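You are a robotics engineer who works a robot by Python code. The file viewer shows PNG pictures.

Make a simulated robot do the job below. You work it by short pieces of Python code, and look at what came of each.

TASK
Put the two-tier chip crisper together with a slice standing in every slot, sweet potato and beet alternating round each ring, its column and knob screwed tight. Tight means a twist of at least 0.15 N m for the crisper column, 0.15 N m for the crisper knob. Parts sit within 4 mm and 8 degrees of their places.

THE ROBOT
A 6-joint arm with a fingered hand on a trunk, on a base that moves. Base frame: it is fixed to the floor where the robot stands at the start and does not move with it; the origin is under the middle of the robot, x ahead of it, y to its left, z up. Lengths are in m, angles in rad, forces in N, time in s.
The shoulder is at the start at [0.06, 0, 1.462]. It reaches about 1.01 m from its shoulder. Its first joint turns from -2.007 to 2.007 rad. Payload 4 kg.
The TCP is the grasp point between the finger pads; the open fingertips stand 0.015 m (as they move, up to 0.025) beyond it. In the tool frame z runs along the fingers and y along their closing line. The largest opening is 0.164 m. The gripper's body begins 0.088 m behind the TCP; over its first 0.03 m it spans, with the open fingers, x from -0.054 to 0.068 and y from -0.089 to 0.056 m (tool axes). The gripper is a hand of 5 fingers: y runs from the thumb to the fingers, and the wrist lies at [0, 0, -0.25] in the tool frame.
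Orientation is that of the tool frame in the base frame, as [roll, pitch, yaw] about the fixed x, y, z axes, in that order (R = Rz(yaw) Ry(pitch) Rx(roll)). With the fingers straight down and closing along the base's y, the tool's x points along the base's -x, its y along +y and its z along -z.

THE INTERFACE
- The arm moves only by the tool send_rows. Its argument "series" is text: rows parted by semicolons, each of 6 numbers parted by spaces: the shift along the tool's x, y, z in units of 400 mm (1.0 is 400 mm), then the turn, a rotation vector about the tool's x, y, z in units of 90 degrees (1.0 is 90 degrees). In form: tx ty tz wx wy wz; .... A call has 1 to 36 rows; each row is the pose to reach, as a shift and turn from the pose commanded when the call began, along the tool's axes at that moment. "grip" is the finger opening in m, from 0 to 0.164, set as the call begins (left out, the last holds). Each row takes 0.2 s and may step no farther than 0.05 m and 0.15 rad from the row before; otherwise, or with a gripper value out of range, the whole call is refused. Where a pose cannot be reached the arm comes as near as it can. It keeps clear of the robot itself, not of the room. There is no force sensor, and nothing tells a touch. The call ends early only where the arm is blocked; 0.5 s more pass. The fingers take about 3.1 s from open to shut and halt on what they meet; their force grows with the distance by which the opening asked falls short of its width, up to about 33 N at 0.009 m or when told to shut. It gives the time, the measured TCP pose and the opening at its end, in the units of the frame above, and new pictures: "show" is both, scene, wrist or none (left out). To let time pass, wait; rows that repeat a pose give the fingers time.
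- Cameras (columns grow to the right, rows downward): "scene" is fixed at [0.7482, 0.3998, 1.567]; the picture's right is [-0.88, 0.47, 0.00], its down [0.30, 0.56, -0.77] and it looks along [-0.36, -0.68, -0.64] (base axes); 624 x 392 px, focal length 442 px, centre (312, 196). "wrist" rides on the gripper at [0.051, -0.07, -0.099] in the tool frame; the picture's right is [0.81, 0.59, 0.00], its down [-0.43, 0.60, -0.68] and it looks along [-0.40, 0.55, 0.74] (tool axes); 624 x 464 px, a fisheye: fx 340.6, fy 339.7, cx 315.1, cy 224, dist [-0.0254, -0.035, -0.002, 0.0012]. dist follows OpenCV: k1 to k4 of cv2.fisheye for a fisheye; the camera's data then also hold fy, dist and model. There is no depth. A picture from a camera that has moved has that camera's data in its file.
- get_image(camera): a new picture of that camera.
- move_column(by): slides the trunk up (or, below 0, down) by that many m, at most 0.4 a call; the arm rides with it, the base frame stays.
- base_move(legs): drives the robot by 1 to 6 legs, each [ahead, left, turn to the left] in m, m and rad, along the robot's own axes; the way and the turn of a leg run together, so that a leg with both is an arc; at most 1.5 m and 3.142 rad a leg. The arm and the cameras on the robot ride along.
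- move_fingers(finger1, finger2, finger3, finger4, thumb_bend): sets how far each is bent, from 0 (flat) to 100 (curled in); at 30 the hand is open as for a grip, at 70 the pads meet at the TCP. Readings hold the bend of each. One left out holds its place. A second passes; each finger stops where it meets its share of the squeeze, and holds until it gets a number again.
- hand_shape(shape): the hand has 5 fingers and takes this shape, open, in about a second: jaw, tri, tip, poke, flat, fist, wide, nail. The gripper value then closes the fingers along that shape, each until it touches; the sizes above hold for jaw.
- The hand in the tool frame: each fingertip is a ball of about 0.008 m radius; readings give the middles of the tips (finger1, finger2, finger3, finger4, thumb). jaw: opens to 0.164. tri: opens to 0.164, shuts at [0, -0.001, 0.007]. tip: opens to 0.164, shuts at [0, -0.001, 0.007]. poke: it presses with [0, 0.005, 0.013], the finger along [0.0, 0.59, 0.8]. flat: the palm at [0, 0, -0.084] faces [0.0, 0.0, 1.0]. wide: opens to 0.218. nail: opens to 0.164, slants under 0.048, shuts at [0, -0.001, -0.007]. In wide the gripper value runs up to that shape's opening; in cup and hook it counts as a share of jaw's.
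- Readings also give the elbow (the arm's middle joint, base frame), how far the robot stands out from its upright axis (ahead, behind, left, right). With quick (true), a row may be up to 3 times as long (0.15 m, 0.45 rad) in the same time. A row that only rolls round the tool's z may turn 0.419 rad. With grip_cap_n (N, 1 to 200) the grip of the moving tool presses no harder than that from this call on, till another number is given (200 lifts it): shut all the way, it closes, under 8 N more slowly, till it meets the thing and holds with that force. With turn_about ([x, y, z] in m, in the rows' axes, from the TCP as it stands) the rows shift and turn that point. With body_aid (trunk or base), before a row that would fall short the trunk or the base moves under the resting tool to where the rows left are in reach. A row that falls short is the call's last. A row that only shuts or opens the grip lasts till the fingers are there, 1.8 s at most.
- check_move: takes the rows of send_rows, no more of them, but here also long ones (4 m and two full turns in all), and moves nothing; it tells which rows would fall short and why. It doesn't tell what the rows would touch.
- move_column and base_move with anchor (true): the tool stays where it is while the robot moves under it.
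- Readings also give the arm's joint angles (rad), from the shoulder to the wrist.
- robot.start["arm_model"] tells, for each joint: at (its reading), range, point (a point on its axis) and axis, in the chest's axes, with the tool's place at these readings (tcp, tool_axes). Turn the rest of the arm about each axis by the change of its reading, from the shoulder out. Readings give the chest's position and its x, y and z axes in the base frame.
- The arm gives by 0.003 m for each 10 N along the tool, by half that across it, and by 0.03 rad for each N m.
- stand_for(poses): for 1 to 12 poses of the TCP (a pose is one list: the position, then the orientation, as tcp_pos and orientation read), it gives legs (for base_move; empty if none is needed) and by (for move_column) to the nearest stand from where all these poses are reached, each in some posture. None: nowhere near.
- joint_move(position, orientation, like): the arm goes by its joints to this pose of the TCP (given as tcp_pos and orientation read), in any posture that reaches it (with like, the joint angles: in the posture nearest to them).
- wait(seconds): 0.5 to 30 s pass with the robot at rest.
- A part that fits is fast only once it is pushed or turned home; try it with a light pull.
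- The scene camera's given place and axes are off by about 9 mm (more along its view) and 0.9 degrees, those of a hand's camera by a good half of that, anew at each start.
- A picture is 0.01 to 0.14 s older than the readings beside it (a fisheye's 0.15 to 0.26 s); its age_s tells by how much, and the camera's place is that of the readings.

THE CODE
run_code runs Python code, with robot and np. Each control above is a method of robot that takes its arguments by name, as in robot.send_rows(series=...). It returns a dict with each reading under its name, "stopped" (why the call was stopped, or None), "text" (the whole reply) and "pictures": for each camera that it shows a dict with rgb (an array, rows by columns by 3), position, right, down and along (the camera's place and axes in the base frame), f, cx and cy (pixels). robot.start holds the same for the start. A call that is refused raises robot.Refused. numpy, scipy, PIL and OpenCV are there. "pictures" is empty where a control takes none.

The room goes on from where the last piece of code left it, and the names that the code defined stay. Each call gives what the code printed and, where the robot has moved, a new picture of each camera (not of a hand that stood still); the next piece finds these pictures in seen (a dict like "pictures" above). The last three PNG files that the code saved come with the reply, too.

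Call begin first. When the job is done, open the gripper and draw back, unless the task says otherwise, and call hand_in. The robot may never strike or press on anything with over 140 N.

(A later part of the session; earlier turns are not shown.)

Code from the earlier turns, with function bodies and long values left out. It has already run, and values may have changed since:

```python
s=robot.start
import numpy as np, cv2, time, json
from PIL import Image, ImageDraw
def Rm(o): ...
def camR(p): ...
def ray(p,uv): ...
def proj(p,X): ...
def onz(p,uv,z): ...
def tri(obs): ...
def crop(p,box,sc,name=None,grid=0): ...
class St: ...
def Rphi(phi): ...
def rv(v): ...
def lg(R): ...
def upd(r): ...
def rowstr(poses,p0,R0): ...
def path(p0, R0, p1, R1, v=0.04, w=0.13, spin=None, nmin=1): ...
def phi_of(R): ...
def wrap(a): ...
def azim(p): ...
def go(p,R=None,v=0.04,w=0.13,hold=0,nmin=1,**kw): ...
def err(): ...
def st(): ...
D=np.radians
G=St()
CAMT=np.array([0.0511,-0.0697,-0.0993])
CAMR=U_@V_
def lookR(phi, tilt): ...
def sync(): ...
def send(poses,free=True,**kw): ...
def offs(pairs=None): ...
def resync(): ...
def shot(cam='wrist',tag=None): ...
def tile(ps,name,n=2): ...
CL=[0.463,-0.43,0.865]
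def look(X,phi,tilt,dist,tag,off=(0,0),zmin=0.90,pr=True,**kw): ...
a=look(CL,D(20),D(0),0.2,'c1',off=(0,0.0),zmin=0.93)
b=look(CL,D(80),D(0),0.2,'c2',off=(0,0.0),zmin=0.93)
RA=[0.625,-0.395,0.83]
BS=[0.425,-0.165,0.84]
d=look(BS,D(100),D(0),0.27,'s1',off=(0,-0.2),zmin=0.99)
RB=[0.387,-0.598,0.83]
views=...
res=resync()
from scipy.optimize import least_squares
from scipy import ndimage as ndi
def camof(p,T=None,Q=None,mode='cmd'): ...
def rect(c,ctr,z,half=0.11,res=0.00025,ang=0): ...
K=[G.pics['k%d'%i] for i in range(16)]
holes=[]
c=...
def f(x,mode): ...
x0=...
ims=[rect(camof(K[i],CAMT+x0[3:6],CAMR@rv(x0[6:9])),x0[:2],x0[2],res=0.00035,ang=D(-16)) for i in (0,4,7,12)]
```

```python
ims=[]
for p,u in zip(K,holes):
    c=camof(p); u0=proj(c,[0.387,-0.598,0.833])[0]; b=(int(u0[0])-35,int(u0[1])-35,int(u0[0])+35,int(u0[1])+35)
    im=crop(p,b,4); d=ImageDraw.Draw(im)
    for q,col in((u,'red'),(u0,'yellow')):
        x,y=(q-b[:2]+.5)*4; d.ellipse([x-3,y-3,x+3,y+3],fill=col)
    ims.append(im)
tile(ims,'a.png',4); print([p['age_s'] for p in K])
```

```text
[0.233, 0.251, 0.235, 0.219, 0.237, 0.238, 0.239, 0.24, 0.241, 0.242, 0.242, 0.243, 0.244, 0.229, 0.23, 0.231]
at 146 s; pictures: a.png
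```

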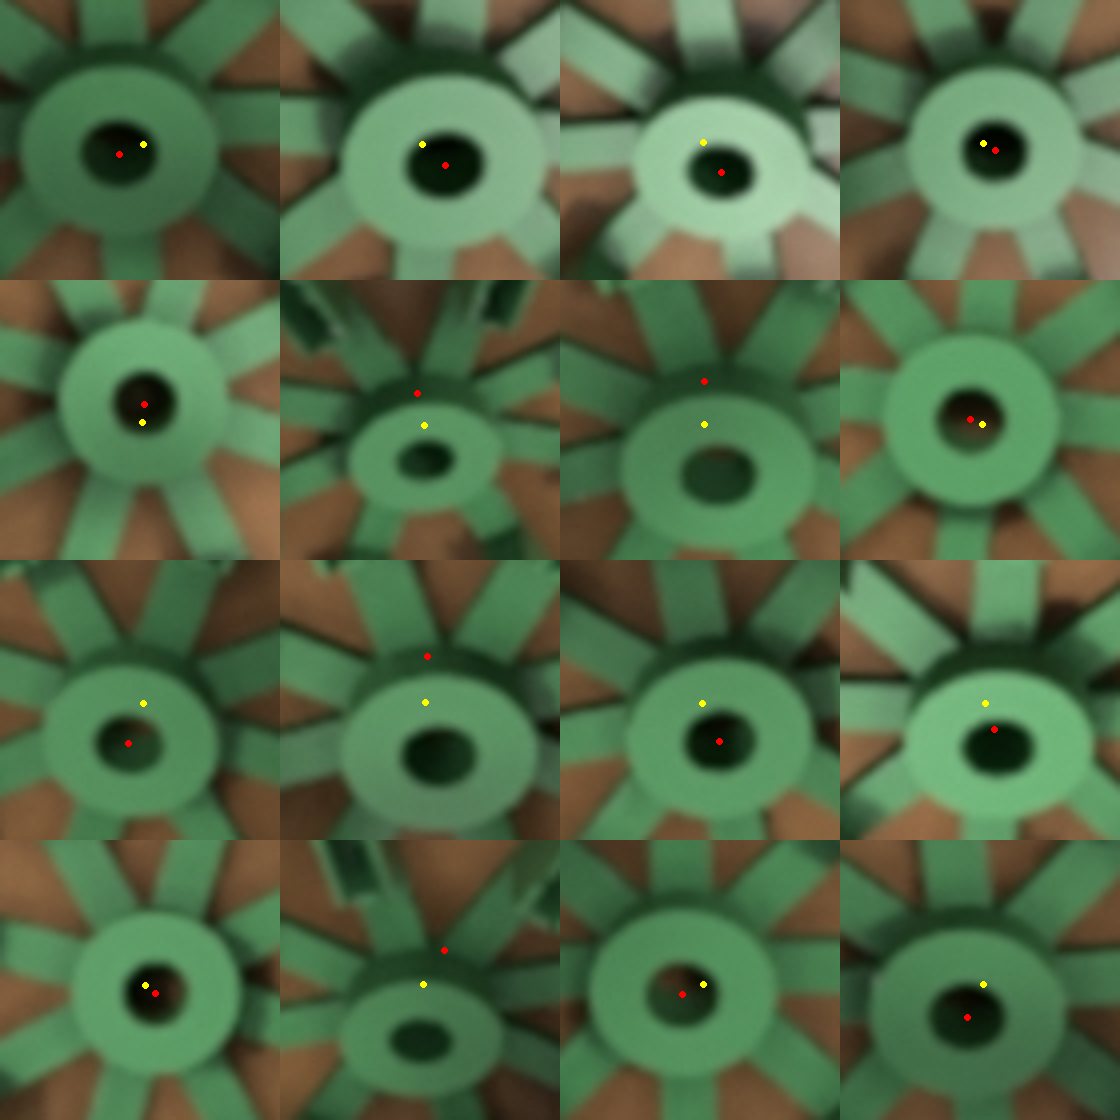

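```python
def hole(p,X=(0.387,-0.598,0.840),c=None):
    c=c or camof(p); u=proj(c,X)[0]; g=p['rgb'][...,1].astype(float); yy,xx=np.mgrid[:464,:624]
    sc=0.24/np.linalg.norm(np.array(X)-c['position'])
    dog=ndi.gaussian_filter(g,4*sc)-ndi.gaussian_filter(g,9*sc)
    m=np.hypot(xx-u[0],yy-u[1])<12; i=np.argmin(np.where(m,dog,1e9)); u=np.array([xx.ravel()[i],yy.ravel()[i]],float)
    for it in range(4):
        m=np.hypot(xx-u[0],yy-u[1])<12.5*sc; top=np.percentile(g[m],80)
        w=np.clip(top*0.85-g,0,top*.3)*m; u=np.array([(w*xx).sum(),(w*yy).sum()])/w.sum()
    return u
for rep in range(3):
    go(G.cp+[[0.05,0,0],[0,0.08,0.03],[-.05,0,0]][rep],D([20,90,60][rep]))
    a=look(RB,D(60),0,.24,'x',off=(0,-.25)); b=shot(); upd(robot.wait(seconds=0.5)); c=shot(); upd(robot.wait(seconds=1)); d=shot()
    print([hole(p).round(2) for p in(a,b,c,d)],[p['position'] for p in(a,b,c,d)])
print(hole(K[0]),hole(K[15]))
```

```text
x d 0.240 e [ 1.4 -2.6  0.8] [ 0.18 -0.1   0.23] cam [ 2.3 -2.2 -1.4] [0.18 0.04 0.14] [ 0.    0.63  0.    2.14  0.01  0.37 -1.34]
[array([318.24, 144.87]), array([318.24, 144.86]), array([315.6 , 148.07]), array([315.52, 148.09])] [array([ 0.2839, -0.6471,  1.0391]), array([ 0.2839, -0.6471,  1.0391]), array([ 0.2845, -0.6462,  1.0405]), array([ 0.2845, -0.6462,  1.0405])]
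x d 0.240 e [0.9 1.7 1.7] [ 0.31 -0.44 -0.06] cam [1.7 1.5 0. ] [ 0.19 -0.16 -0.11] [-0.    0.62  0.    2.15  0.02  0.36 -1.33]
[array([309.17, 144.87]), array([309.17, 144.88]), array([310.97, 145.9 ]), array([310.96, 145.84])] [array([ 0.2833, -0.6434,  1.0405]), array([ 0.2833, -0.6434,  1.0405]), array([ 0.283 , -0.6437,  1.0407]), array([ 0.283 , -0.6437,  1.0407])]
x d 0.240 e [0.4 0.5 1. ] [ 0.17 -0.23  0.06] cam [1.6 0.2 0.4] [ 0.12 -0.01  0.14] [-0.    0.62  0.    2.15  0.01  0.37 -1.33]
[array([311.88, 149.03]), array([311.88, 149.04]), array([312.79, 146.37]), array([312.75, 146.4 ])] [array([ 0.2832, -0.6447,  1.0409]), array([ 0.2832, -0.6447,  1.0409]), array([ 0.2834, -0.6445,  1.0408]), array([ 0.2833, -0.6446,  1.0408])]
[306.315  143.0531] [308.4025 148.8318]
at 158 s; pictures: scene, wrist
```

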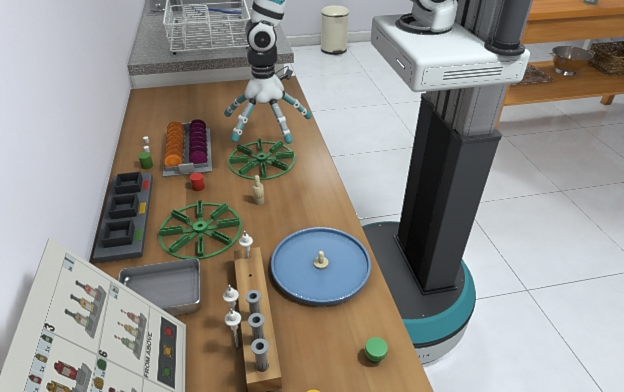

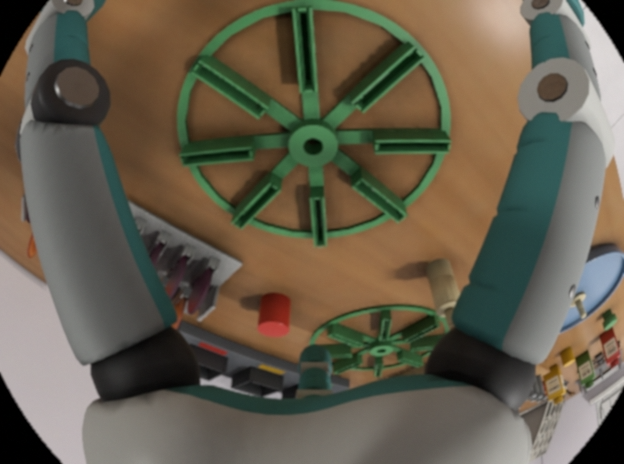

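```python
def shot(cam='wrist',tag=None,wait=0.5):
    if wait: upd(robot.wait(seconds=wait))
    r=robot.get_image(camera=cam); p=dict(r['pictures'][cam])
    p['tp']=G.p.copy(); p['tR']=G.R.copy(); p['cp']=G.cp.copy(); p['cR']=G.cR.copy(); p['cam']=cam; p['tips']=np.array(G.r['fingertips']); p['q']=G.q.copy(); p['epoch']=G.epoch
    if tag: G.pics[tag]=p
    return p
G.pairs=[]
for i,(f_,t,d_,o) in enumerate(views):
    look(RB,D(f_),D(t),d_,'k%d'%i,off=o,zmin=0.925,pr=False)
K=[G.pics['k%d'%i] for i in range(16)]
A=np.array([np.r_[p['tR'].T@(p['position']-p['tp'])*1000,np.degrees(lg(CAMR.T@p['tR'].T@camR(p)))] for p in K]); print(A.round(2),A.mean(0),A.std(0))
B=np.array([np.r_[p['cR'].T@(p['position']-p['cp'])*1000,np.degrees(lg(CAMR.T@p['cR'].T@camR(p)))] for p in K]); print(B.mean(0),B.std(0))
holes=[hole(p) for p in K]
def camc(p,x):
    C=camR(p); q={k:p[k] for k in('f','fy','cx','cy','dist','model','rgb')}
    C2=C@rv(x[3:6]); q.update(position=p['position']+C@x[:3],right=C2[:,0],down=C2[:,1],along=C2[:,2]); return q
def f(x,mode):
    return np.hstack([proj(camc(p,x[3:]) if mode=='cam' else camof(p,CAMT+x[3:6],CAMR@rv(x[6:9]),mode),x[:3])[0]-u for p,u in zip(K,holes)]+[x[3:6]/0.004*0.5,x[6:9]/0.008*0.5])
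for mode in['cmd','rd','cam']:
    o=least_squares(f,[.387,-.598,.83,0,0,0,0,0,0],args=(mode,)); print(mode,o.x,o.fun[:32].std(),o.fun[:32].round(1))
```

```text
[[ 49.79 -68.74 -98.99   0.17   0.03  -0.05]
 [ 48.96 -69.61 -98.39   0.04   0.12   0.01]
 [ 50.23 -69.2  -98.29   0.18   0.03   0.12]
 [ 49.69 -70.68 -98.88  -0.02  -0.1    0.03]
 [ 51.56 -70.1  -97.07   0.23  -0.04   0.01]
 [ 51.74 -68.33 -98.55   0.08   0.    -0.04]
 [ 51.54 -69.68 -99.79  -0.11  -0.1   -0.02]
 [ 52.28 -69.03 -99.01   0.03  -0.02  -0.01]
 [ 51.69 -70.61 -98.45   0.07  -0.06  -0.05]
 [ 51.78 -69.95 -99.28   0.01   0.09   0.03]
 [ 51.54 -72.17 -99.07   0.28   0.07   0.03]
 [ 51.75 -70.57 -99.37   0.03  -0.01  -0.01]
 [ 50.97 -70.26 -97.47   0.05   0.07  -0.08]
 [ 50.63 -67.92 -98.22   0.15  -0.    -0.02]
 [ 51.68 -68.48 -99.     0.15  -0.1    0.04]
 [ 50.81 -69.88 -98.99   0.05  -0.    -0.03]] [ 51.0401 -69.701  -98.676    0.0873  -0.0011  -0.0013] [0.9111 1.0424 0.6727 0.0962 0.0666 0.0463]
[ 50.6937 -69.3863 -98.798    0.1064   0.0346  -0.0494] [0.9317 1.2116 0.9107 0.1816 0.167  0.1749]
code20:9: RuntimeWarning: invalid value encountered in divide
  w=np.clip(top*0.85-g,0,top*.3)*m; u=np.array([(w*xx).sum(),(w*yy).sum()])/w.sum()
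Traceback (most recent call last):
  File "code21", line 14, in <module>
    holes=[hole(p) for p in K]
           ~~~~^^^
  File "code20", line 8, in hole
    m=np.hypot(xx-u[0],yy-u[1])<12.5*sc; top=np.percentile(g[m],80)
                                             ~~~~~~~~~~~~~^^^^^^^^^
IndexError: index -1 is out of bounds for axis 0 with size 0
at 196 s; pictures: scene, wrist
```

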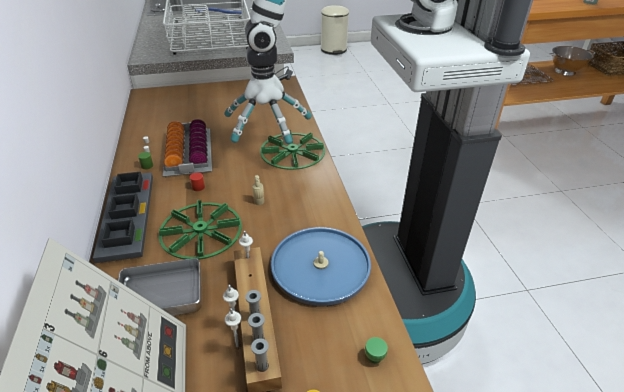

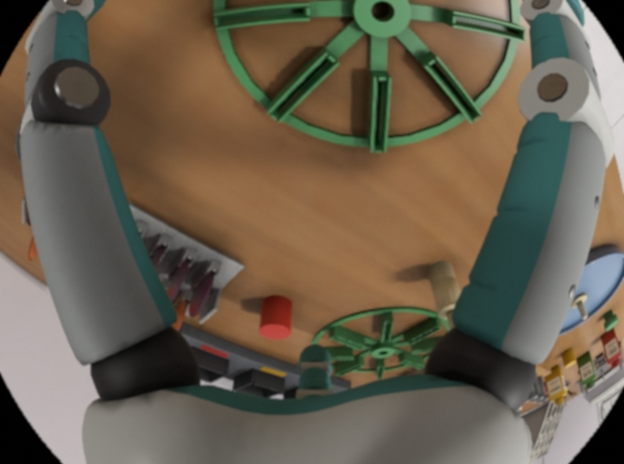

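```python
tile([Image.fromarray(p['rgb']).resize((312,232)) for p in K],'a.png',4)
for l in G.log[-40:]: print(l['time_s'],l['tcp_pos'],l['joint angles'],l['stopped'],[k for k in l if k not in s])
```

```text
152.0 [0.3603, -0.5301, 0.9696] [-0.195, 0.529, 0.0, 2.21, -0.007, 0.401, -1.642] None ["joints allow a turn about the tool's z of"]
153.5 [0.3616, -0.6084, 0.9429] [-0.005, 0.618, 0.0, 2.154, 0.019, 0.363, -1.33] None ["joints allow a turn about the tool's z of"]
154.0 [0.3613, -0.6087, 0.943] [-0.003, 0.618, 0.0, 2.154, 0.016, 0.363, -1.33] None []
155.0 [0.3613, -0.6086, 0.943] [-0.003, 0.618, 0.0, 2.154, 0.016, 0.363, -1.33] None []
155.8 [0.3115, -0.6095, 0.9425] [0.037, 0.564, 0.0, 2.29, 0.021, 0.281, -1.374] None ["joints allow a turn about the tool's z of"]
156.6 [0.3611, -0.6096, 0.9422] [-0.003, 0.623, 0.0, 2.149, 0.01, 0.368, -1.326] None ["joints allow a turn about the tool's z of"]
157.1 [0.3613, -0.6095, 0.9422] [-0.003, 0.623, 0.0, 2.149, 0.012, 0.367, -1.326] None []
158.1 [0.3613, -0.6095, 0.9423] [-0.003, 0.623, 0.0, 2.149, 0.012, 0.367, -1.326] None []
158.3 [0.3613, -0.6095, 0.9423] [-0.003, 0.623, 0.0, 2.149, 0.012, 0.367, -1.326] None ["joints allow a turn about the tool's z of"]
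158.8 [0.3612, -0.6095, 0.9423] [-0.003, 0.623, 0.0, 2.149, 0.012, 0.367, -1.326] None []
160.7 [0.4009, -0.6363, 0.9231] [0.024, 0.731, 0.0, 1.993, -0.003, 0.412, -2.211] None ["joints allow a turn about the tool's z of"]
161.4 [0.4008, -0.6362, 0.9231] [0.024, 0.731, 0.0, 1.993, -0.005, 0.412, -2.206] None []
162.9 [0.3803, -0.6756, 0.9364] [0.124, 0.696, 0.0, 2.014, 0.007, 0.429, -3.025] None ["joints allow a turn about the tool's z of"]
163.4 [0.3803, -0.6756, 0.9364] [0.124, 0.696, 0.0, 2.014, 0.005, 0.429, -3.019] None []
164.9 [0.3902, -0.6414, 0.9623] [-0.089, 0.618, 0.0, 2.103, -0.648, 0.426, -1.857] None ["joints allow a turn about the tool's z of"]
165.4 [0.39, -0.6415, 0.9621] [-0.089, 0.618, 0.0, 2.103, -0.646, 0.426, -1.861] None []
167.7 [0.4014, -0.623, 0.9785] [-0.171, 0.752, 0.0, 1.81, -0.415, 0.915, -1.19] None ["joints allow a turn about the tool's z of"]
168.2 [0.4014, -0.6228, 0.9782] [-0.171, 0.752, 0.0, 1.81, -0.415, 0.913, -1.192] None []
170.9 [0.2687, -0.6319, 0.9484] [0.126, 0.506, 0.0, 2.396, -0.009, 0.236, -0.911] None ["joints allow a turn about the tool's z of"]
171.4 [0.2688, -0.6319, 0.9485] [0.124, 0.506, 0.0, 2.396, -0.01, 0.236, -0.911] None []
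173.0 [0.3495, -0.5696, 0.9251] [-0.093, 0.642, 0.0, 2.199, 0.007, 0.293, -0.182] None ["joints allow a turn about the tool's z of"]
173.5 [0.3495, -0.5696, 0.9249] [-0.093, 0.642, 0.0, 2.199, 0.01, 0.293, -0.187] None []
175.1 [0.4059, -0.5807, 0.9667] [0.024, 0.757, 0.0, 1.815, 0.288, 0.867, -0.171] None ["joints allow a turn about the tool's z of"]
175.6 [0.4057, -0.5804, 0.9668] [0.024, 0.756, 0.0, 1.817, 0.288, 0.866, -0.171] None []
177.4 [0.4218, -0.5591, 0.956] [-0.141, 0.66, 0.0, 1.998, 0.007, 0.48, 0.733] None ["joints allow a turn about the tool's z of"]
177.9 [0.4218, -0.5591, 0.956] [-0.141, 0.66, 0.0, 1.998, 0.009, 0.48, 0.733] None []
179.7 [0.4136, -0.5595, 0.9246] [-0.136, 0.726, 0.0, 1.998, 0.009, 0.417, 1.426] None ["joints allow a turn about the tool's z of"]
180.2 [0.4138, -0.5595, 0.9248] [-0.136, 0.726, 0.0, 1.998, 0.009, 0.417, 1.424] None []
181.8 [0.4123, -0.5664, 0.9493] [-0.127, 0.668, 0.0, 2.014, 0.003, 0.461, 2.126] None ["joints allow a turn about the tool's z of"]
182.3 [0.4123, -0.5662, 0.9492] [-0.127, 0.668, 0.0, 2.014, 0.002, 0.461, 2.122] None []
183.8 [0.4452, -0.6127, 0.9262] [-0.04, 0.784, 0.0, 1.864, 0.007, 0.492, 2.557] None ["joints allow a turn about the tool's z of"]
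184.3 [0.4452, -0.6127, 0.9261] [-0.04, 0.784, 0.0, 1.864, 0.007, 0.492, 2.557] None []
186.9 [0.3829, -0.6025, 0.9846] [0.145, 0.522, 0.0, 2.231, 0.946, 0.403, 0.449] None ["joints allow a turn about the tool's z of"]
187.4 [0.3829, -0.6026, 0.9843] [0.145, 0.522, 0.0, 2.231, 0.944, 0.403, 0.452] None []
190.5 [0.368, -0.5159, 0.9585] [-0.326, 0.564, 0.0, 2.213, -0.476, 0.368, 1.201] None ["joints allow a turn about the tool's z of"]
191.0 [0.3681, -0.5158, 0.9586] [-0.325, 0.564, 0.0, 2.213, -0.475, 0.368, 1.199] None []
193.5 [0.3549, -0.5888, 0.9444] [-0.044, 0.672, 0.0, 2.044, 0.023, 0.6, -0.602] None ["joints allow a turn about the tool's z of"]
194.0 [0.3546, -0.5886, 0.9444] [-0.044, 0.672, 0.0, 2.044, 0.021, 0.6, -0.597] None []
196.0 [0.3619, -0.6106, 0.9406] [-0.002, 0.627, 0.0, 2.145, 0.005, 0.367, -1.321] None ["joints allow a turn about the tool's z of"]
196.5 [0.3619, -0.6104, 0.9405] [-0.002, 0.627, 0.0, 2.145, 0.005, 0.367, -1.318] None []
at 196 s; pictures: a.png
```

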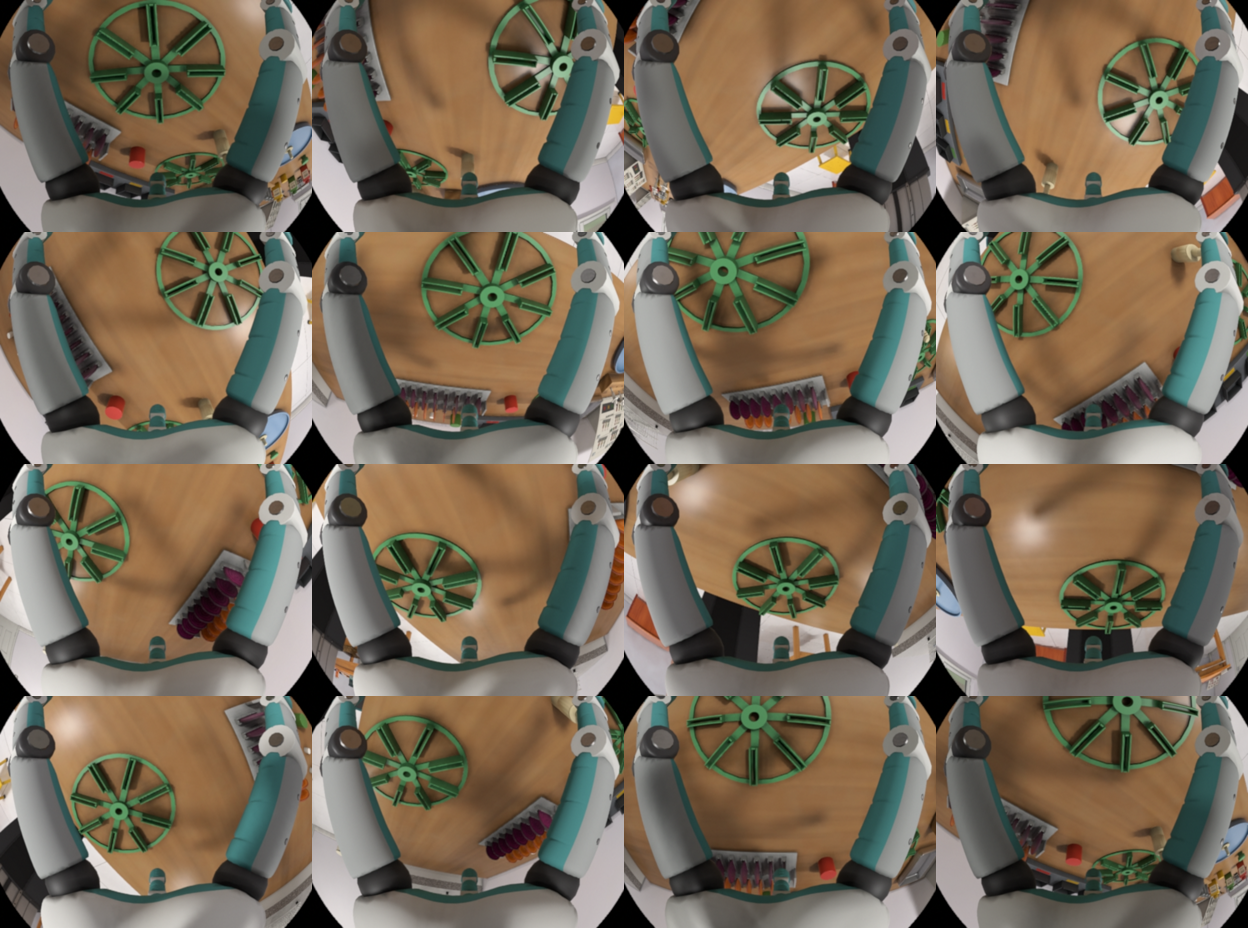

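```python
X,e=tri([(K[5],(180*2,64*2)),(K[10],(161*2,126*2)),(K[12],(118*2,115*2)),(K[14],(130*2,20*2))]); print(X,e)
RB=X.copy()
idx=[2,3,4,5,6,7,8,9,10,11,12,13,14,15]
KK=[K[i] for i in idx]
holes=[hole(p,X,p) for p in KK]
def camc(p,x):
    C=camR(p); q={k:p[k] for k in('f','fy','cx','cy','dist','model','rgb')}
    C2=C@rv(x[3:6]); q.update(position=p['position']+C@x[:3],right=C2[:,0],down=C2[:,1],along=C2[:,2]); return q
def f(x,mode):
    return np.hstack([proj(camc(p,x[3:]) if mode=='cam' else camof(p,CAMT+x[3:6],CAMR@rv(x[6:9]),mode),x[:3])[0]-u for p,u in zip(KK,holes)]+[x[3:6]/0.004*0.5,x[6:9]/0.008*0.5])
for mode in['cmd','rd','cam']:
    o=least_squares(f,list(X)+[0,0,0,0,0,0],args=(mode,)); print(mode,o.x,o.fun[:28].std(),o.fun[:28].round(1))
ims=[]
for p,u in zip(KK,holes):
    b=(int(u[0])-35,int(u[1])-35,int(u[0])+35,int(u[1])+35)
    im=crop(p,b,4); d=ImageDraw.Draw(im); x,y=(u-b[:2]+.5)*4; d.ellipse([x-3,y-3,x+3,y+3],fill='red'); ims.append(im)
tile(ims,'a.png',4)
```

```text
[ 0.2864 -0.602   0.844 ] [[0.8, -0.9], [-1.4, -1.5], [-0.3, 3.5], [0.6, 3.2]]
cmd [ 0.2872 -0.6037  0.8534  0.0011  0.0012 -0.0009 -0.016  -0.0079 -0.006 ] 0.7684839292030333 [ 0.4  0.2 -0.7 -1.1  1.8 -0.3 -0.6  0.5  1.7 -0.5 -1.   1.3  0.3  0.5 -0.2  0.2 -1.1  0.1 -1.1  0.7  1.  -0.2 -0.1 -0.4 -0.1 -0.1 -0.4 -0.5]
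rd [ 0.2869 -0.6044  0.8526  0.      0.0016 -0.0039 -0.0031 -0.0037 -0.0144] 0.6467466359179779 [ 0.3 -0.6 -1.7  0.1  0.1  0.4  0.6 -0.6 -0.7  0.8  1.1 -0.4  0.3 -0.4  0.6  1.2 -0.8 -0.7  0.5  0.6 -0.   0.1 -0.3  0.7 -0.2 -0.4  0.4 -0.7]
cam [ 0.2887 -0.6032  0.8542  0.0017  0.0047 -0.001  -0.0053 -0.008  -0.0047] 0.6792040718931989 [-0.6 -0.5  0.1 -1.   0.4  1.9  0.5 -0.4  0.6  0.4  0.1 -0.8  0.8  0.9  0.1  0.5  0.   0.7  0.  -0.1 -0.1 -0.7 -0.8 -0.1 -1.4 -0.4  0.3 -0.4]
at 196 s; pictures: a.png
```

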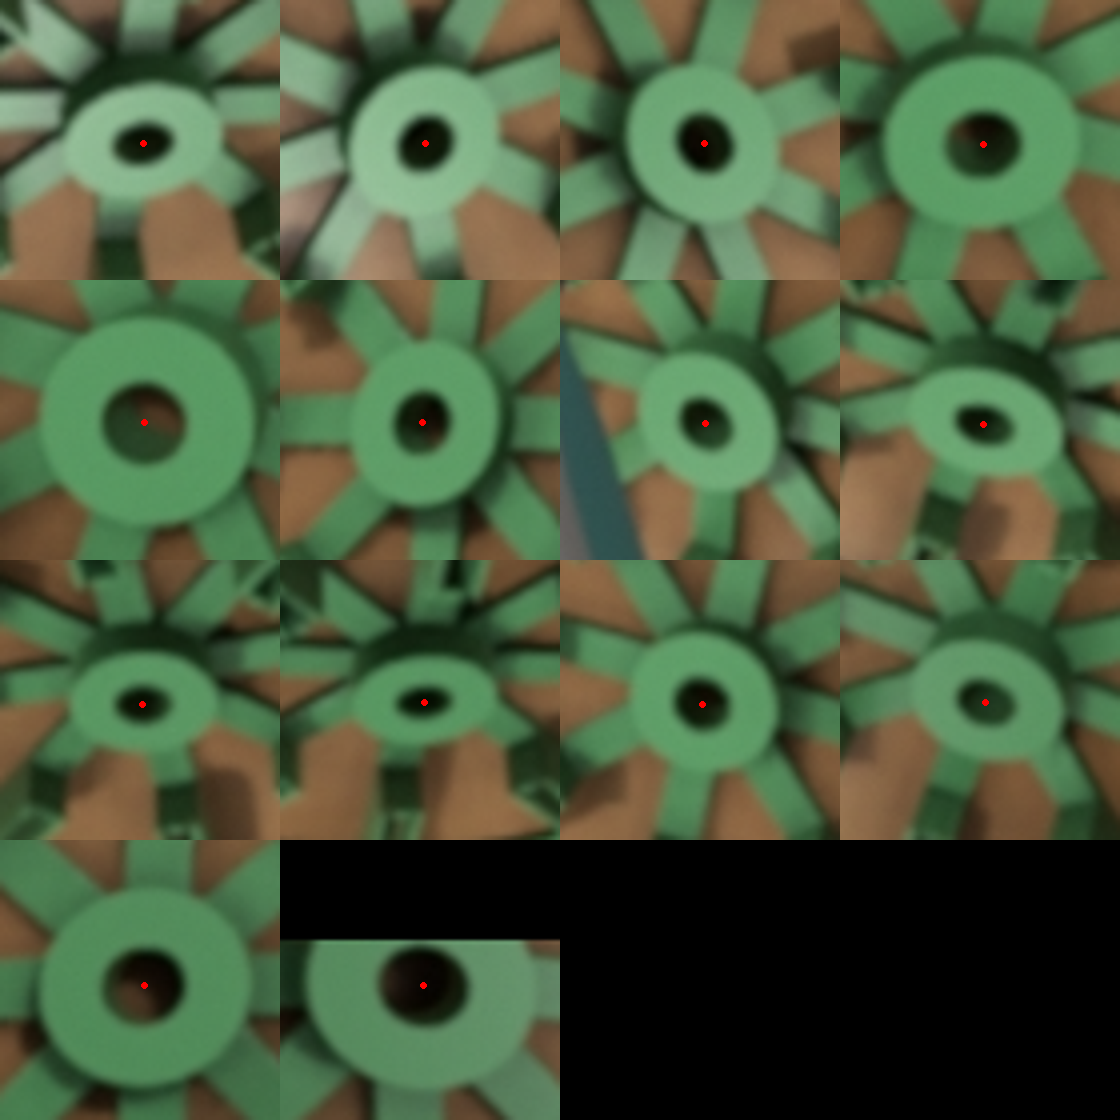

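```python
RB=np.array([0.288,-0.6035,0.853])
a=look(RB+[0.06,0,0],D(20),0,0.13,'n0',off=(0,-0.3),zmin=0.875)
b=look(RB+[0.0,0.06,0],D(100),0,0.13,'n1',off=(0,-0.1),zmin=0.875)
c=look(RB+[0.0,0.0,0],D(130),0,0.13,'n2',off=(0,-0.2),zmin=0.875)
d=look(RB+[0.05,0.0,0],D(-60),0,0.13,'n3',off=(0,-0.2),zmin=0.875)
tile([a,b,c,d],'a.png')
crop(a,(160,0,470,280),4,'b.png',20)
```

```text
n0 d 0.136 e [-0.6  0.3 -1.3] [-0.08  0.07 -0.11] cam [-1.3  0.9 -2.6] [ 0.05  0.08 -0.07] [-0.01  0.82  0.    2.05  0.    0.27 -0.61]
n1 d 0.154 e [-0.3 -0.4 -1.7] [ 0.07  0.13 -0.23] cam [ 1.4 -0.2 -2.4] [-0.05  0.17 -0.14] [-0.12  0.74  0.    2.33  0.04  0.07 -1.94]
n2 d 0.142 e [ 0.7  1.  -0.8] [-0.09  0.15 -0.37] cam [ 2.9  1.5 -1.6] [-0.23  0.05 -0.28] [-0.    0.75  0.    2.3  -0.01  0.09 -2.52]
n3 d 0.142 e [ 0.2 -0.1 -0.9] [ 0.03 -0.12 -0.03] cam [ 0.8  0.3 -1.1] [ 0.22 -0.11  0.04] [0.03 0.79 0.   2.15 0.01 0.2  0.74]
at 210 s; pictures: scene, wrist, a.png, b.png
```

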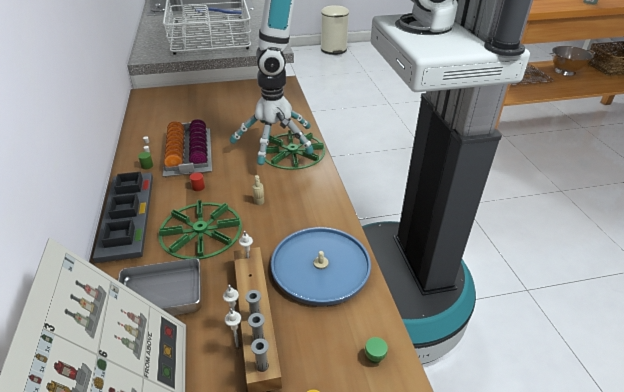

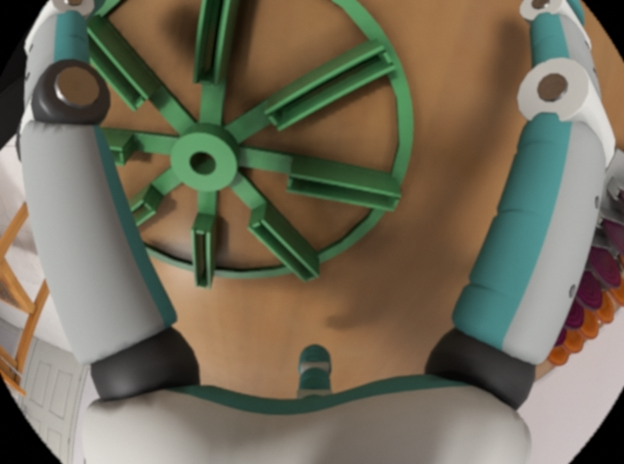

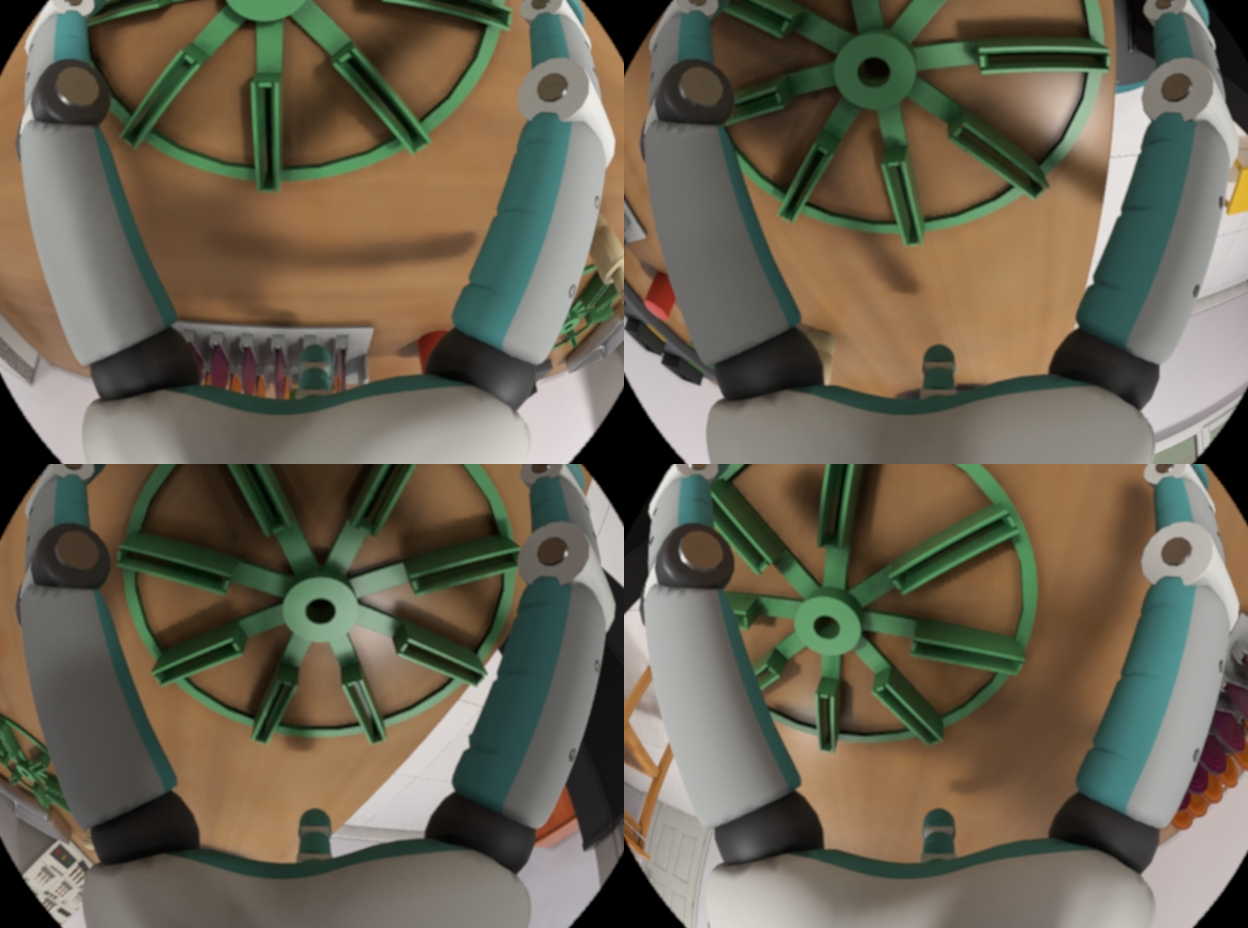

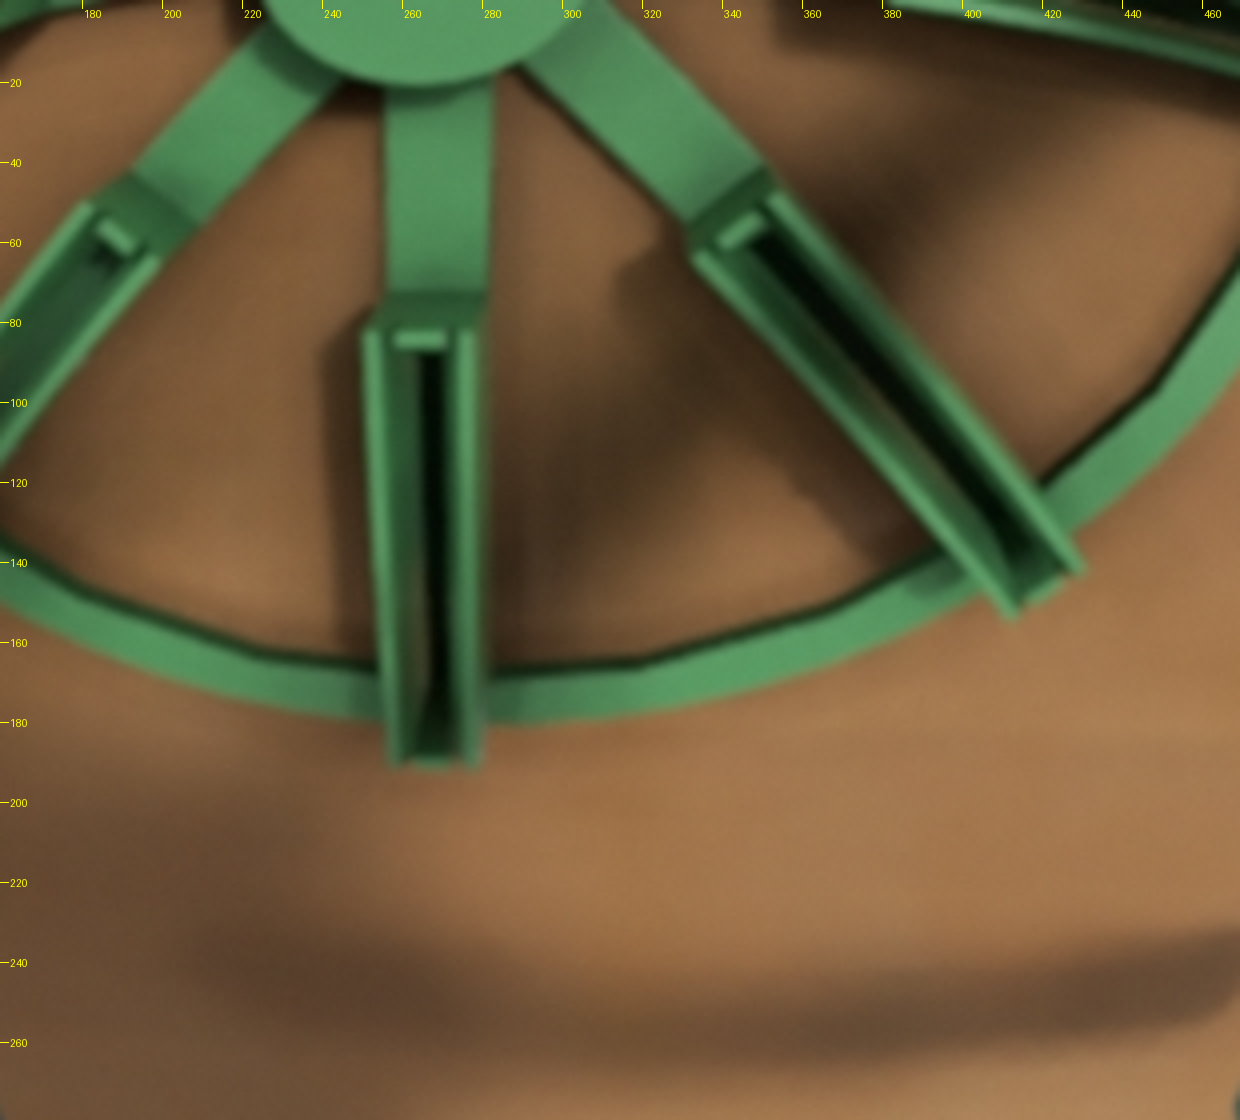

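```python
lib4=r'''
from scipy.optimize import least_squares
from scipy import ndimage as ndi
SS=4
def mkcam(p,pos,C):
    q={k:p[k] for k in('f','fy','cx','cy','dist','model','rgb') if k in p}
    q.update(position=np.array(pos),right=C[:,0],down=C[:,1],along=C[:,2]); return q
def pj(c,Xc):
    if c.get('model')=='fisheye':
        r=np.hypot(Xc[...,0],Xc[...,1])+1e-12; th=np.arctan2(r,Xc[...,2]); k=c['dist']; t2=th*th
        rd=th*(1+t2*(k[0]+t2*(k[1]+t2*(k[2]+t2*k[3]))))/r
        return np.stack([c['cx']+c['f']*rd*Xc[...,0],c['cy']+c['fy']*rd*Xc[...,1]],-1)
    return np.stack([c['cx']+c['f']*Xc[...,0]/Xc[...,2],c['cy']+c['f']*Xc[...,1]/Xc[...,2]],-1)
def sub(P,n=3):
    P=np.array(P,float); Q=np.roll(P,-1,0); t=np.arange(n)[None,:,None]/n
    return (P[:,None]*(1-t)+Q[:,None]*t).reshape(-1,3)
def circ(r,z,n=32,a0=0,a1=2*np.pi,end=False):
    a=np.linspace(a0,a1,n,endpoint=end); return np.stack([r*np.cos(a),r*np.sin(a),z+0*a],1)
def boxfaces(x0,x1,y0,y1,z0,z1):
    return [[(x0,y0,z0),(x1,y0,z0),(x1,y0,z1),(x0,y0,z1)],[(x0,y1,z0),(x1,y1,z0),(x1,y1,z1),(x0,y1,z1)],[(x0,y0,z0),(x0,y1,z0),(x0,y1,z1),(x0,y0,z1)],[(x1,y0,z0),(x1,y1,z0),(x1,y1,z1),(x1,y0,z1)]]
def topface(x0,x1,y0,y1,z): return [(x0,y0,z),(x1,y0,z),(x1,y1,z),(x0,y1,z)]
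def cylsides(r,z0,z1,n=32,r1=None):
    A=circ(r,z0,n);B=circ(r if r1 is None else r1,z1,n); return [np.array([A[i],A[(i+1)%n],B[(i+1)%n],B[i]]) for i in range(n)]
def pack(pl):
    return (np.vstack([p for c,p in pl]),np.cumsum([0]+[len(p) for c,p in pl]),[c for c,p in pl])
def ringmodel(s):
    pl=[]; Rs=[rv([0,0,k*np.pi/4]) for k in range(8)]
    pl+=[(1,f) for f in cylsides(s['Ro'],0,s['hr'],48)+cylsides(s['Ri'],0,s['hr'],48)]
    for R in Rs: pl+=[(1,sub(f)@R.T) for f in boxfaces(0.01,s['Ri'],-s['ws'],s['ws'],0,s['hr'])[:2]]
    for k in range(4): pl.append((2,np.vstack([circ(s['Ro'],s['hr'],14,k*np.pi/2,(k+1)*np.pi/2,True),circ(s['Ri'],s['hr'],14,k*np.pi/2,(k+1)*np.pi/2,True)[::-1]])))
    for R in Rs: pl.append((2,sub(topface(0.01,s['Ri']+.001,-s['ws'],s['ws'],s['hr']))@R.T))
    pl+=[(1,f) for f in cylsides(s['Rh'],s['hr'],s['hh'])]
    pl+=[(2,circ(s['Rh'],s['hh'])),(4,circ(s['rh'],s['hh']))]
    for R in Rs:
        w,wb,H,r0,r1=s['wo'],s['wb'],s['H'],s['r0'],s['r1']
        fs=[[(r0,sg*wb,s['hr']),(r1,sg*wb,s['hr']),(r1,sg*w,H),(r0,sg*w,H)] for sg in(-1,1)]+[[(r,-wb,s['hr']),(r,wb,s['hr']),(r,w,H),(r,-w,H)] for r in(r0,r1)]
        pl+=[(1,sub(f)@R.T) for f in fs]
    for R in Rs:
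        pl.append((3,sub(topface(r0,r1,-w,w,H))@R.T))
        for f in(topface(r0,r1,w-s['tw'],w,H),topface(r0,r1,-w,-w+s['tw'],H),topface(r0,r0+s['te'],-s['we'],s['we'],H),topface(r1-s['te'],r1,-s['we'],s['we'],H)): pl.append((2,sub(f)@R.T))
    return pack(pl)
def render(c,model,R,t,box,ncls,sig=1.1):
    # R,t: object -> camera
    V,ix,cl=model; uv=pj(c,V@R.T+t)
    q=np.round(((uv-np.array(box[:2])+.5)*SS-.5)*16).astype(np.int32)
    W,H=box[2]-box[0],box[3]-box[1]; L=np.zeros((H*SS,W*SS),np.uint8)
    for i,k in enumerate(cl): cv2.fillPoly(L,[q[ix[i]:ix[i+1]]],int(k),8,4)
    return np.stack([cv2.GaussianBlur(cv2.resize((L==k).view(np.uint8)*np.uint8(255),(W,H),interpolation=cv2.INTER_AREA).astype(np.float32)/255,(0,0),sig) for k in range(1,ncls+1)],-1)
def echan(rgb):
    a=rgb.astype(np.float32); return a[...,1]-0.47*a[...,0]-0.49*a[...,2]
def bbox(c,V,R,t,m=10):
    uv=pj(c,V@R.T+t); H,W=c['rgb'].shape[:2]
    return (int(max(0,uv[:,0].min()-m)),int(max(0,uv[:,1].min()-m)),int(min(W,uv[:,0].max()+m)),int(min(H,uv[:,1].max()+m)))
def o2c(c,Ro,to):
    C=camR(c); return C.T@Ro, C.T@(np.array(to)-c['position'])
def gn(fun,x,step,iters=8,prior=None,verbose=False):
    x=np.array(x,float); step=np.array(step,float); r=fun(x); lam=1e-3
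    cost=lambda r,x:(r**2).sum()+(0 if prior is None else (prior(x)**2).sum())
    for it in range(iters):
        J=np.stack([(fun(x+e*step)-fun(x-e*step))/2 for e in np.eye(len(x))],1); rr=r
        if prior is not None:
            J=np.vstack([J,np.stack([(prior(x+e*step)-prior(x-e*step))/2 for e in np.eye(len(x))],1)]); rr=np.r_[r,prior(x)]
        H=J.T@J; d=-np.linalg.solve(H+lam*np.diag(np.diag(H))+1e-9*np.eye(len(x)),J.T@rr)
        best=(cost(r,x),x,r,0)
        for k in(1,2,4,0.4):
            xn=x+k*d*step; rn=fun(xn); cn=cost(rn,xn)
            if cn<best[0]: best=(cn,xn,rn,k)
            elif k in(2,4) and best[3]: break
        _,x,r,k=best
        if verbose: print(it,np.sqrt((r**2).mean()),k,np.abs(d).max())
        if k==0 or np.abs(d*k).max()<0.1: break
    return x,np.sqrt((r**2).mean())
def linres(F,y,w):
    A=np.concatenate([F,np.ones(F.shape[:2]+(1,),np.float32)],-1)[w].astype(float); Y=y[w]
    co=np.linalg.solve(A.T@A+1e-6*np.eye(A.shape[1]),A.T@Y); return (Y-A@co).ravel()
def overlay(c,model,R,t,box,sc,im=None,cls=None,col='yellow'):
    if im is None: im=crop(c,box,sc)
    d=ImageDraw.Draw(im); V,ix,cl=model; uv=(pj(c,V@R.T+t)-np.array(box[:2])+.5)*sc
    for i,k in enumerate(cl):
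        if cls is None or k in cls:
            P=[tuple(x) for x in uv[ix[i]:ix[i+1]]]; d.line(P+P[:1],fill=col)
    return im
'''
open('lib4.py','w').write(lib4); exec(lib4)
allw=[G.pics[k] for k in G.pics if k[0] in'kn' and k[1:].isdigit()]
st_=np.stack([p['rgb'] for p in allw]).astype(float); med=np.median(st_,0)
wood=((st_[...,0]-st_[...,2])>28)&(st_[...,0]>st_[...,1]*1.22); wm=wood.mean(0)
lab,n=ndi.label(ndi.binary_opening(wm>0.2,iterations=2)); MWIDE=ndi.binary_erosion(ndi.binary_fill_holes(lab==lab[150,315]),iterations=5,border_value=1)
SH=dict(Ro=.0925,Ri=.086,hr=.003,ws=.0048,Rh=.016,hh=.012,rh=.0058,wo=.005,wb=.0045,H=.017,r0=.042,r1=.089,tw=.0015,te=.0015,we=.0025)
RM=ringmodel(SH)
XC=np.array([0.0017,0.0047,-0.001,-0.0053,-0.008,-0.0047])
c=camc(G.pics['n2'],XC); 
t0=time.time(); best=[]
for yaw in np.arange(0,45,3):
    R,t=o2c(c,rv([0,0,D(yaw)]),[0.2887,-0.6032,0.842]); box=bbox(c,RM[0],R,t)
    sl=(slice(box[1],box[3]),slice(box[0],box[2]))
    best.append((linres(render(c,RM,R,t,box,4),echan(c['rgb'])[sl],MWIDE[sl]).std(),yaw))
print(best,time.time()-t0); yaw=min(best)[1]
R,t=o2c(c,rv([0,0,D(yaw)]),[0.2887,-0.6032,0.842])
overlay(c,RM,R,t,(100,0,540,300),3,cls=[2,4]).save('a.png')
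Image.fromarray((med*(0.4+0.6*MWIDE[...,None])).astype(np.uint8)).save('b.png')
```

```text
[(np.float64(12.50515108100457), np.int64(0)), (np.float64(12.542183264818236), np.int64(3)), (np.float64(12.532933205981228), np.int64(6)), (np.float64(12.453594667929552), np.int64(9)), (np.float64(12.251943782276976), np.int64(12)), (np.float64(11.79007635671536), np.int64(15)), (np.float64(10.948932473024234), np.int64(18)), (np.float64(9.80790607888516), np.int64(21)), (np.float64(7.741502881247113), np.int64(24)), (np.float64(6.388924817174447), np.int64(27)), (np.float64(9.212035546206529), np.int64(30)), (np.float64(10.487471914308983), np.int64(33)), (np.float64(11.467366223535514), np.int64(36)), (np.float64(12.10358047713759), np.int64(39)), (np.float64(12.40349886279886), np.int64(42))] 0.5066027641296387
at 210 s; pictures: a.png, b.png
```

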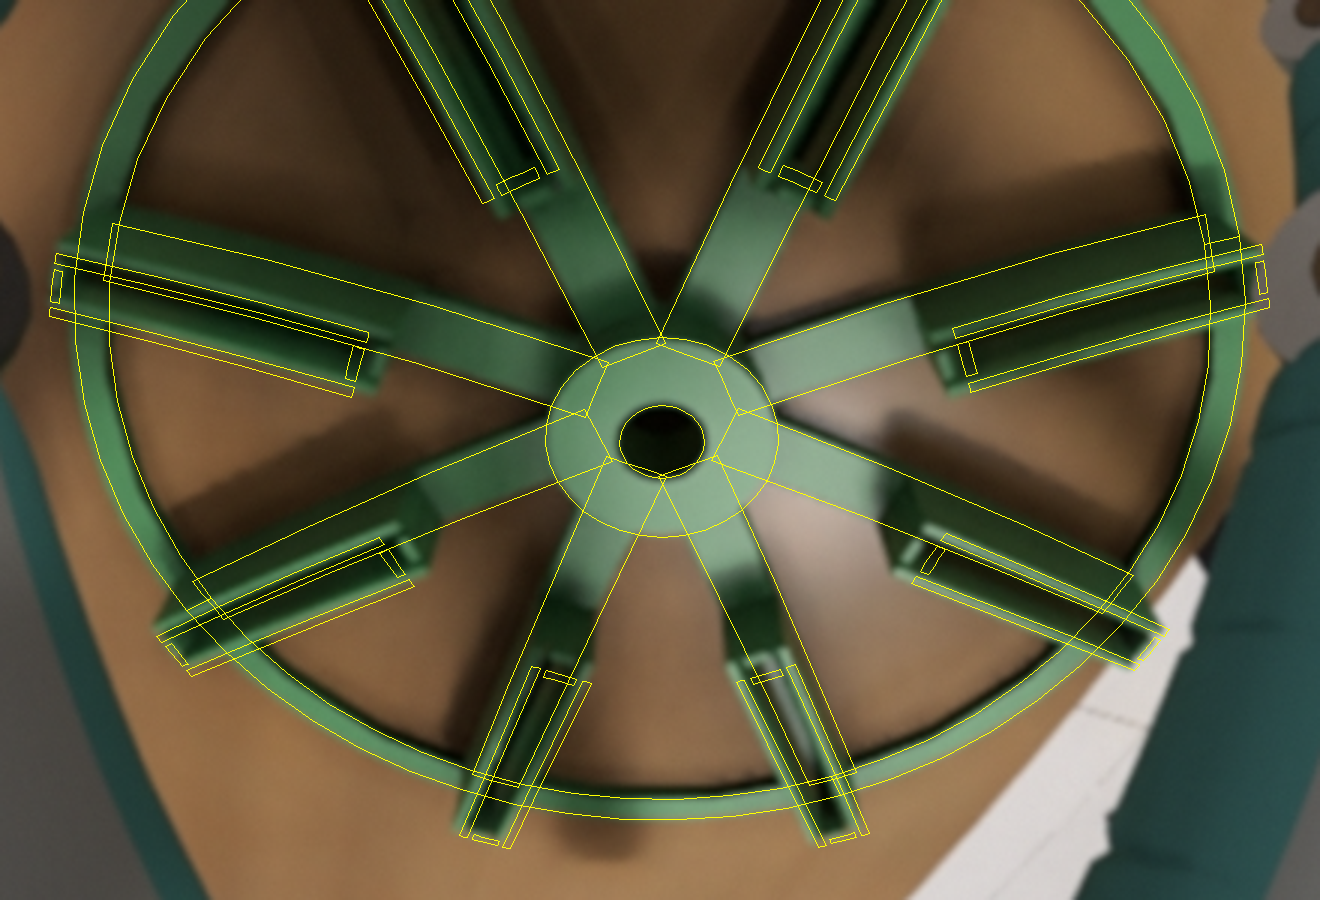

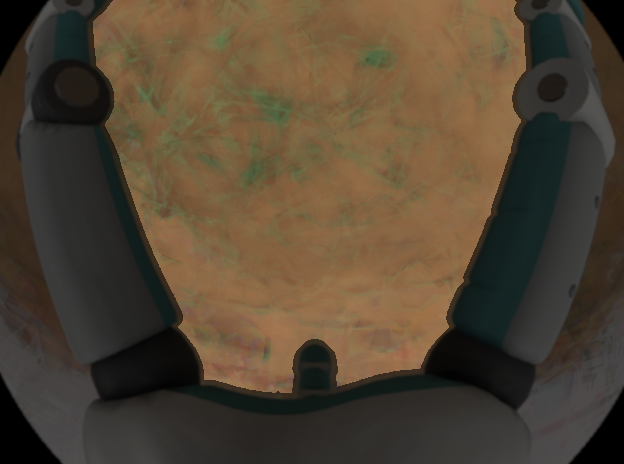

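```python
lib5=r'''
def gainres(F,y,w,sg=9):
    A=F[w].astype(float); co=np.linalg.solve(A.T@A+1e-3*np.eye(A.shape[1]),A.T@y[w]); m=(F@co.astype(np.float32))*w
    def gb(a):
        h=cv2.resize(a,None,fx=1/3,fy=1/3,interpolation=cv2.INTER_AREA)
        return cv2.resize(cv2.GaussianBlur(h,(0,0),sg/3),(a.shape[1],a.shape[0]))
    g=(gb(y*m)+5)/(gb(m*m)+5)
    r=(y-g*m)[w]
    return r/np.sqrt(np.sqrt(1+(r/12)**2))
def dpose(R,t,x): return rv(x[3:6])@R, t+x[:3]
class View:
    def __init__(s,c,R,t,mask,model,chan=None):
        s.c=c; s.R=R; s.t=t; s.box=b=bbox(c,model[0],R,t,12); sl=(slice(b[1],b[3]),slice(b[0],b[2]))
        s.y=(echan(c['rgb']) if chan is None else chan)[sl].copy()
        F=render(c,model,R,t,b,4); s.w=mask[sl]&ndi.binary_dilation(F.sum(-1)>0.1,iterations=8)
    def res(s,model,R=None,t=None,sig=1.1):
        return gainres(render(s.c,model,s.R if R is None else R,s.t if t is None else t,s.box,4,sig),s.y,s.w)
    def fit(s,model,iters=6):
        x,e=gn(lambda x:s.res(model,*dpose(s.R,s.t,x)),np.zeros(6),[3e-4,3e-4,5e-4,.005,.005,.004],iters)
        s.R,s.t=dpose(s.R,s.t,x); return x,e
'''
open('lib5.py','w').write(lib5); exec(lib5)
t0=time.time()
SH.update(r0=.039,r1=.088,wo=.0055,wb=.005,ws=.0052,H=.016); RM=ringmodel(SH)
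VW={}
for k in['n0','n1','n2','n3']:
    c=camc(G.pics[k],XC); R,t=o2c(c,rv([0,0,D(26.3)]),[0.2887,-0.6032,0.842]); VW[k]=View(c,R,t,MWIDE,RM); print(k,VW[k].fit(RM),time.time()-t0)
keys=[k for k in SH if k!='Ro']
def shfun(x,vs):
    M=ringmodel({**SH,**dict(zip(keys,x))}); return np.hstack([v.res(M) for v in vs])
x,e=gn(lambda x:shfun(x,VW.values()),[SH[k] for k in keys],[3e-4]*len(keys),4); SH.update(zip(keys,x)); RM=ringmodel(SH); print({k:round(v*1000,2) for k,v in SH.items()},e,time.time()-t0)
```

```text
n0 (array([ 0.0009,  0.0008, -0.0014, -0.0041, -0.0036,  0.0005]), np.float32(5.4529843)) 1.117180585861206
n1 (array([ 0.0022,  0.0013, -0.0016,  0.0017, -0.0062,  0.0013]), np.float32(4.266004)) 2.331897258758545
n2 (array([-0.    , -0.    , -0.0017, -0.0005, -0.0055,  0.0004]), np.float32(3.9509034)) 3.5798463821411133
n3 (array([ 0.0012,  0.0005, -0.0017,  0.0027, -0.0014,  0.001 ]), np.float32(4.790589)) 4.206483840942383
{'Ro': 92.5, 'Ri': np.float64(86.33), 'hr': np.float64(2.91), 'ws': np.float64(4.95), 'Rh': np.float64(15.8), 'hh': np.float64(12.54), 'rh': np.float64(5.98), 'wo': np.float64(5.42), 'wb': np.float64(5.13), 'H': np.float64(15.96), 'r0': np.float64(38.25), 'r1': np.float64(88.74), 'tw': np.float64(2.62), 'te': np.float64(2.41), 'we': np.float64(2.16)} 3.5962691 13.072357416152954
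at 210 s; pictures: none, as the robot has not moved
```

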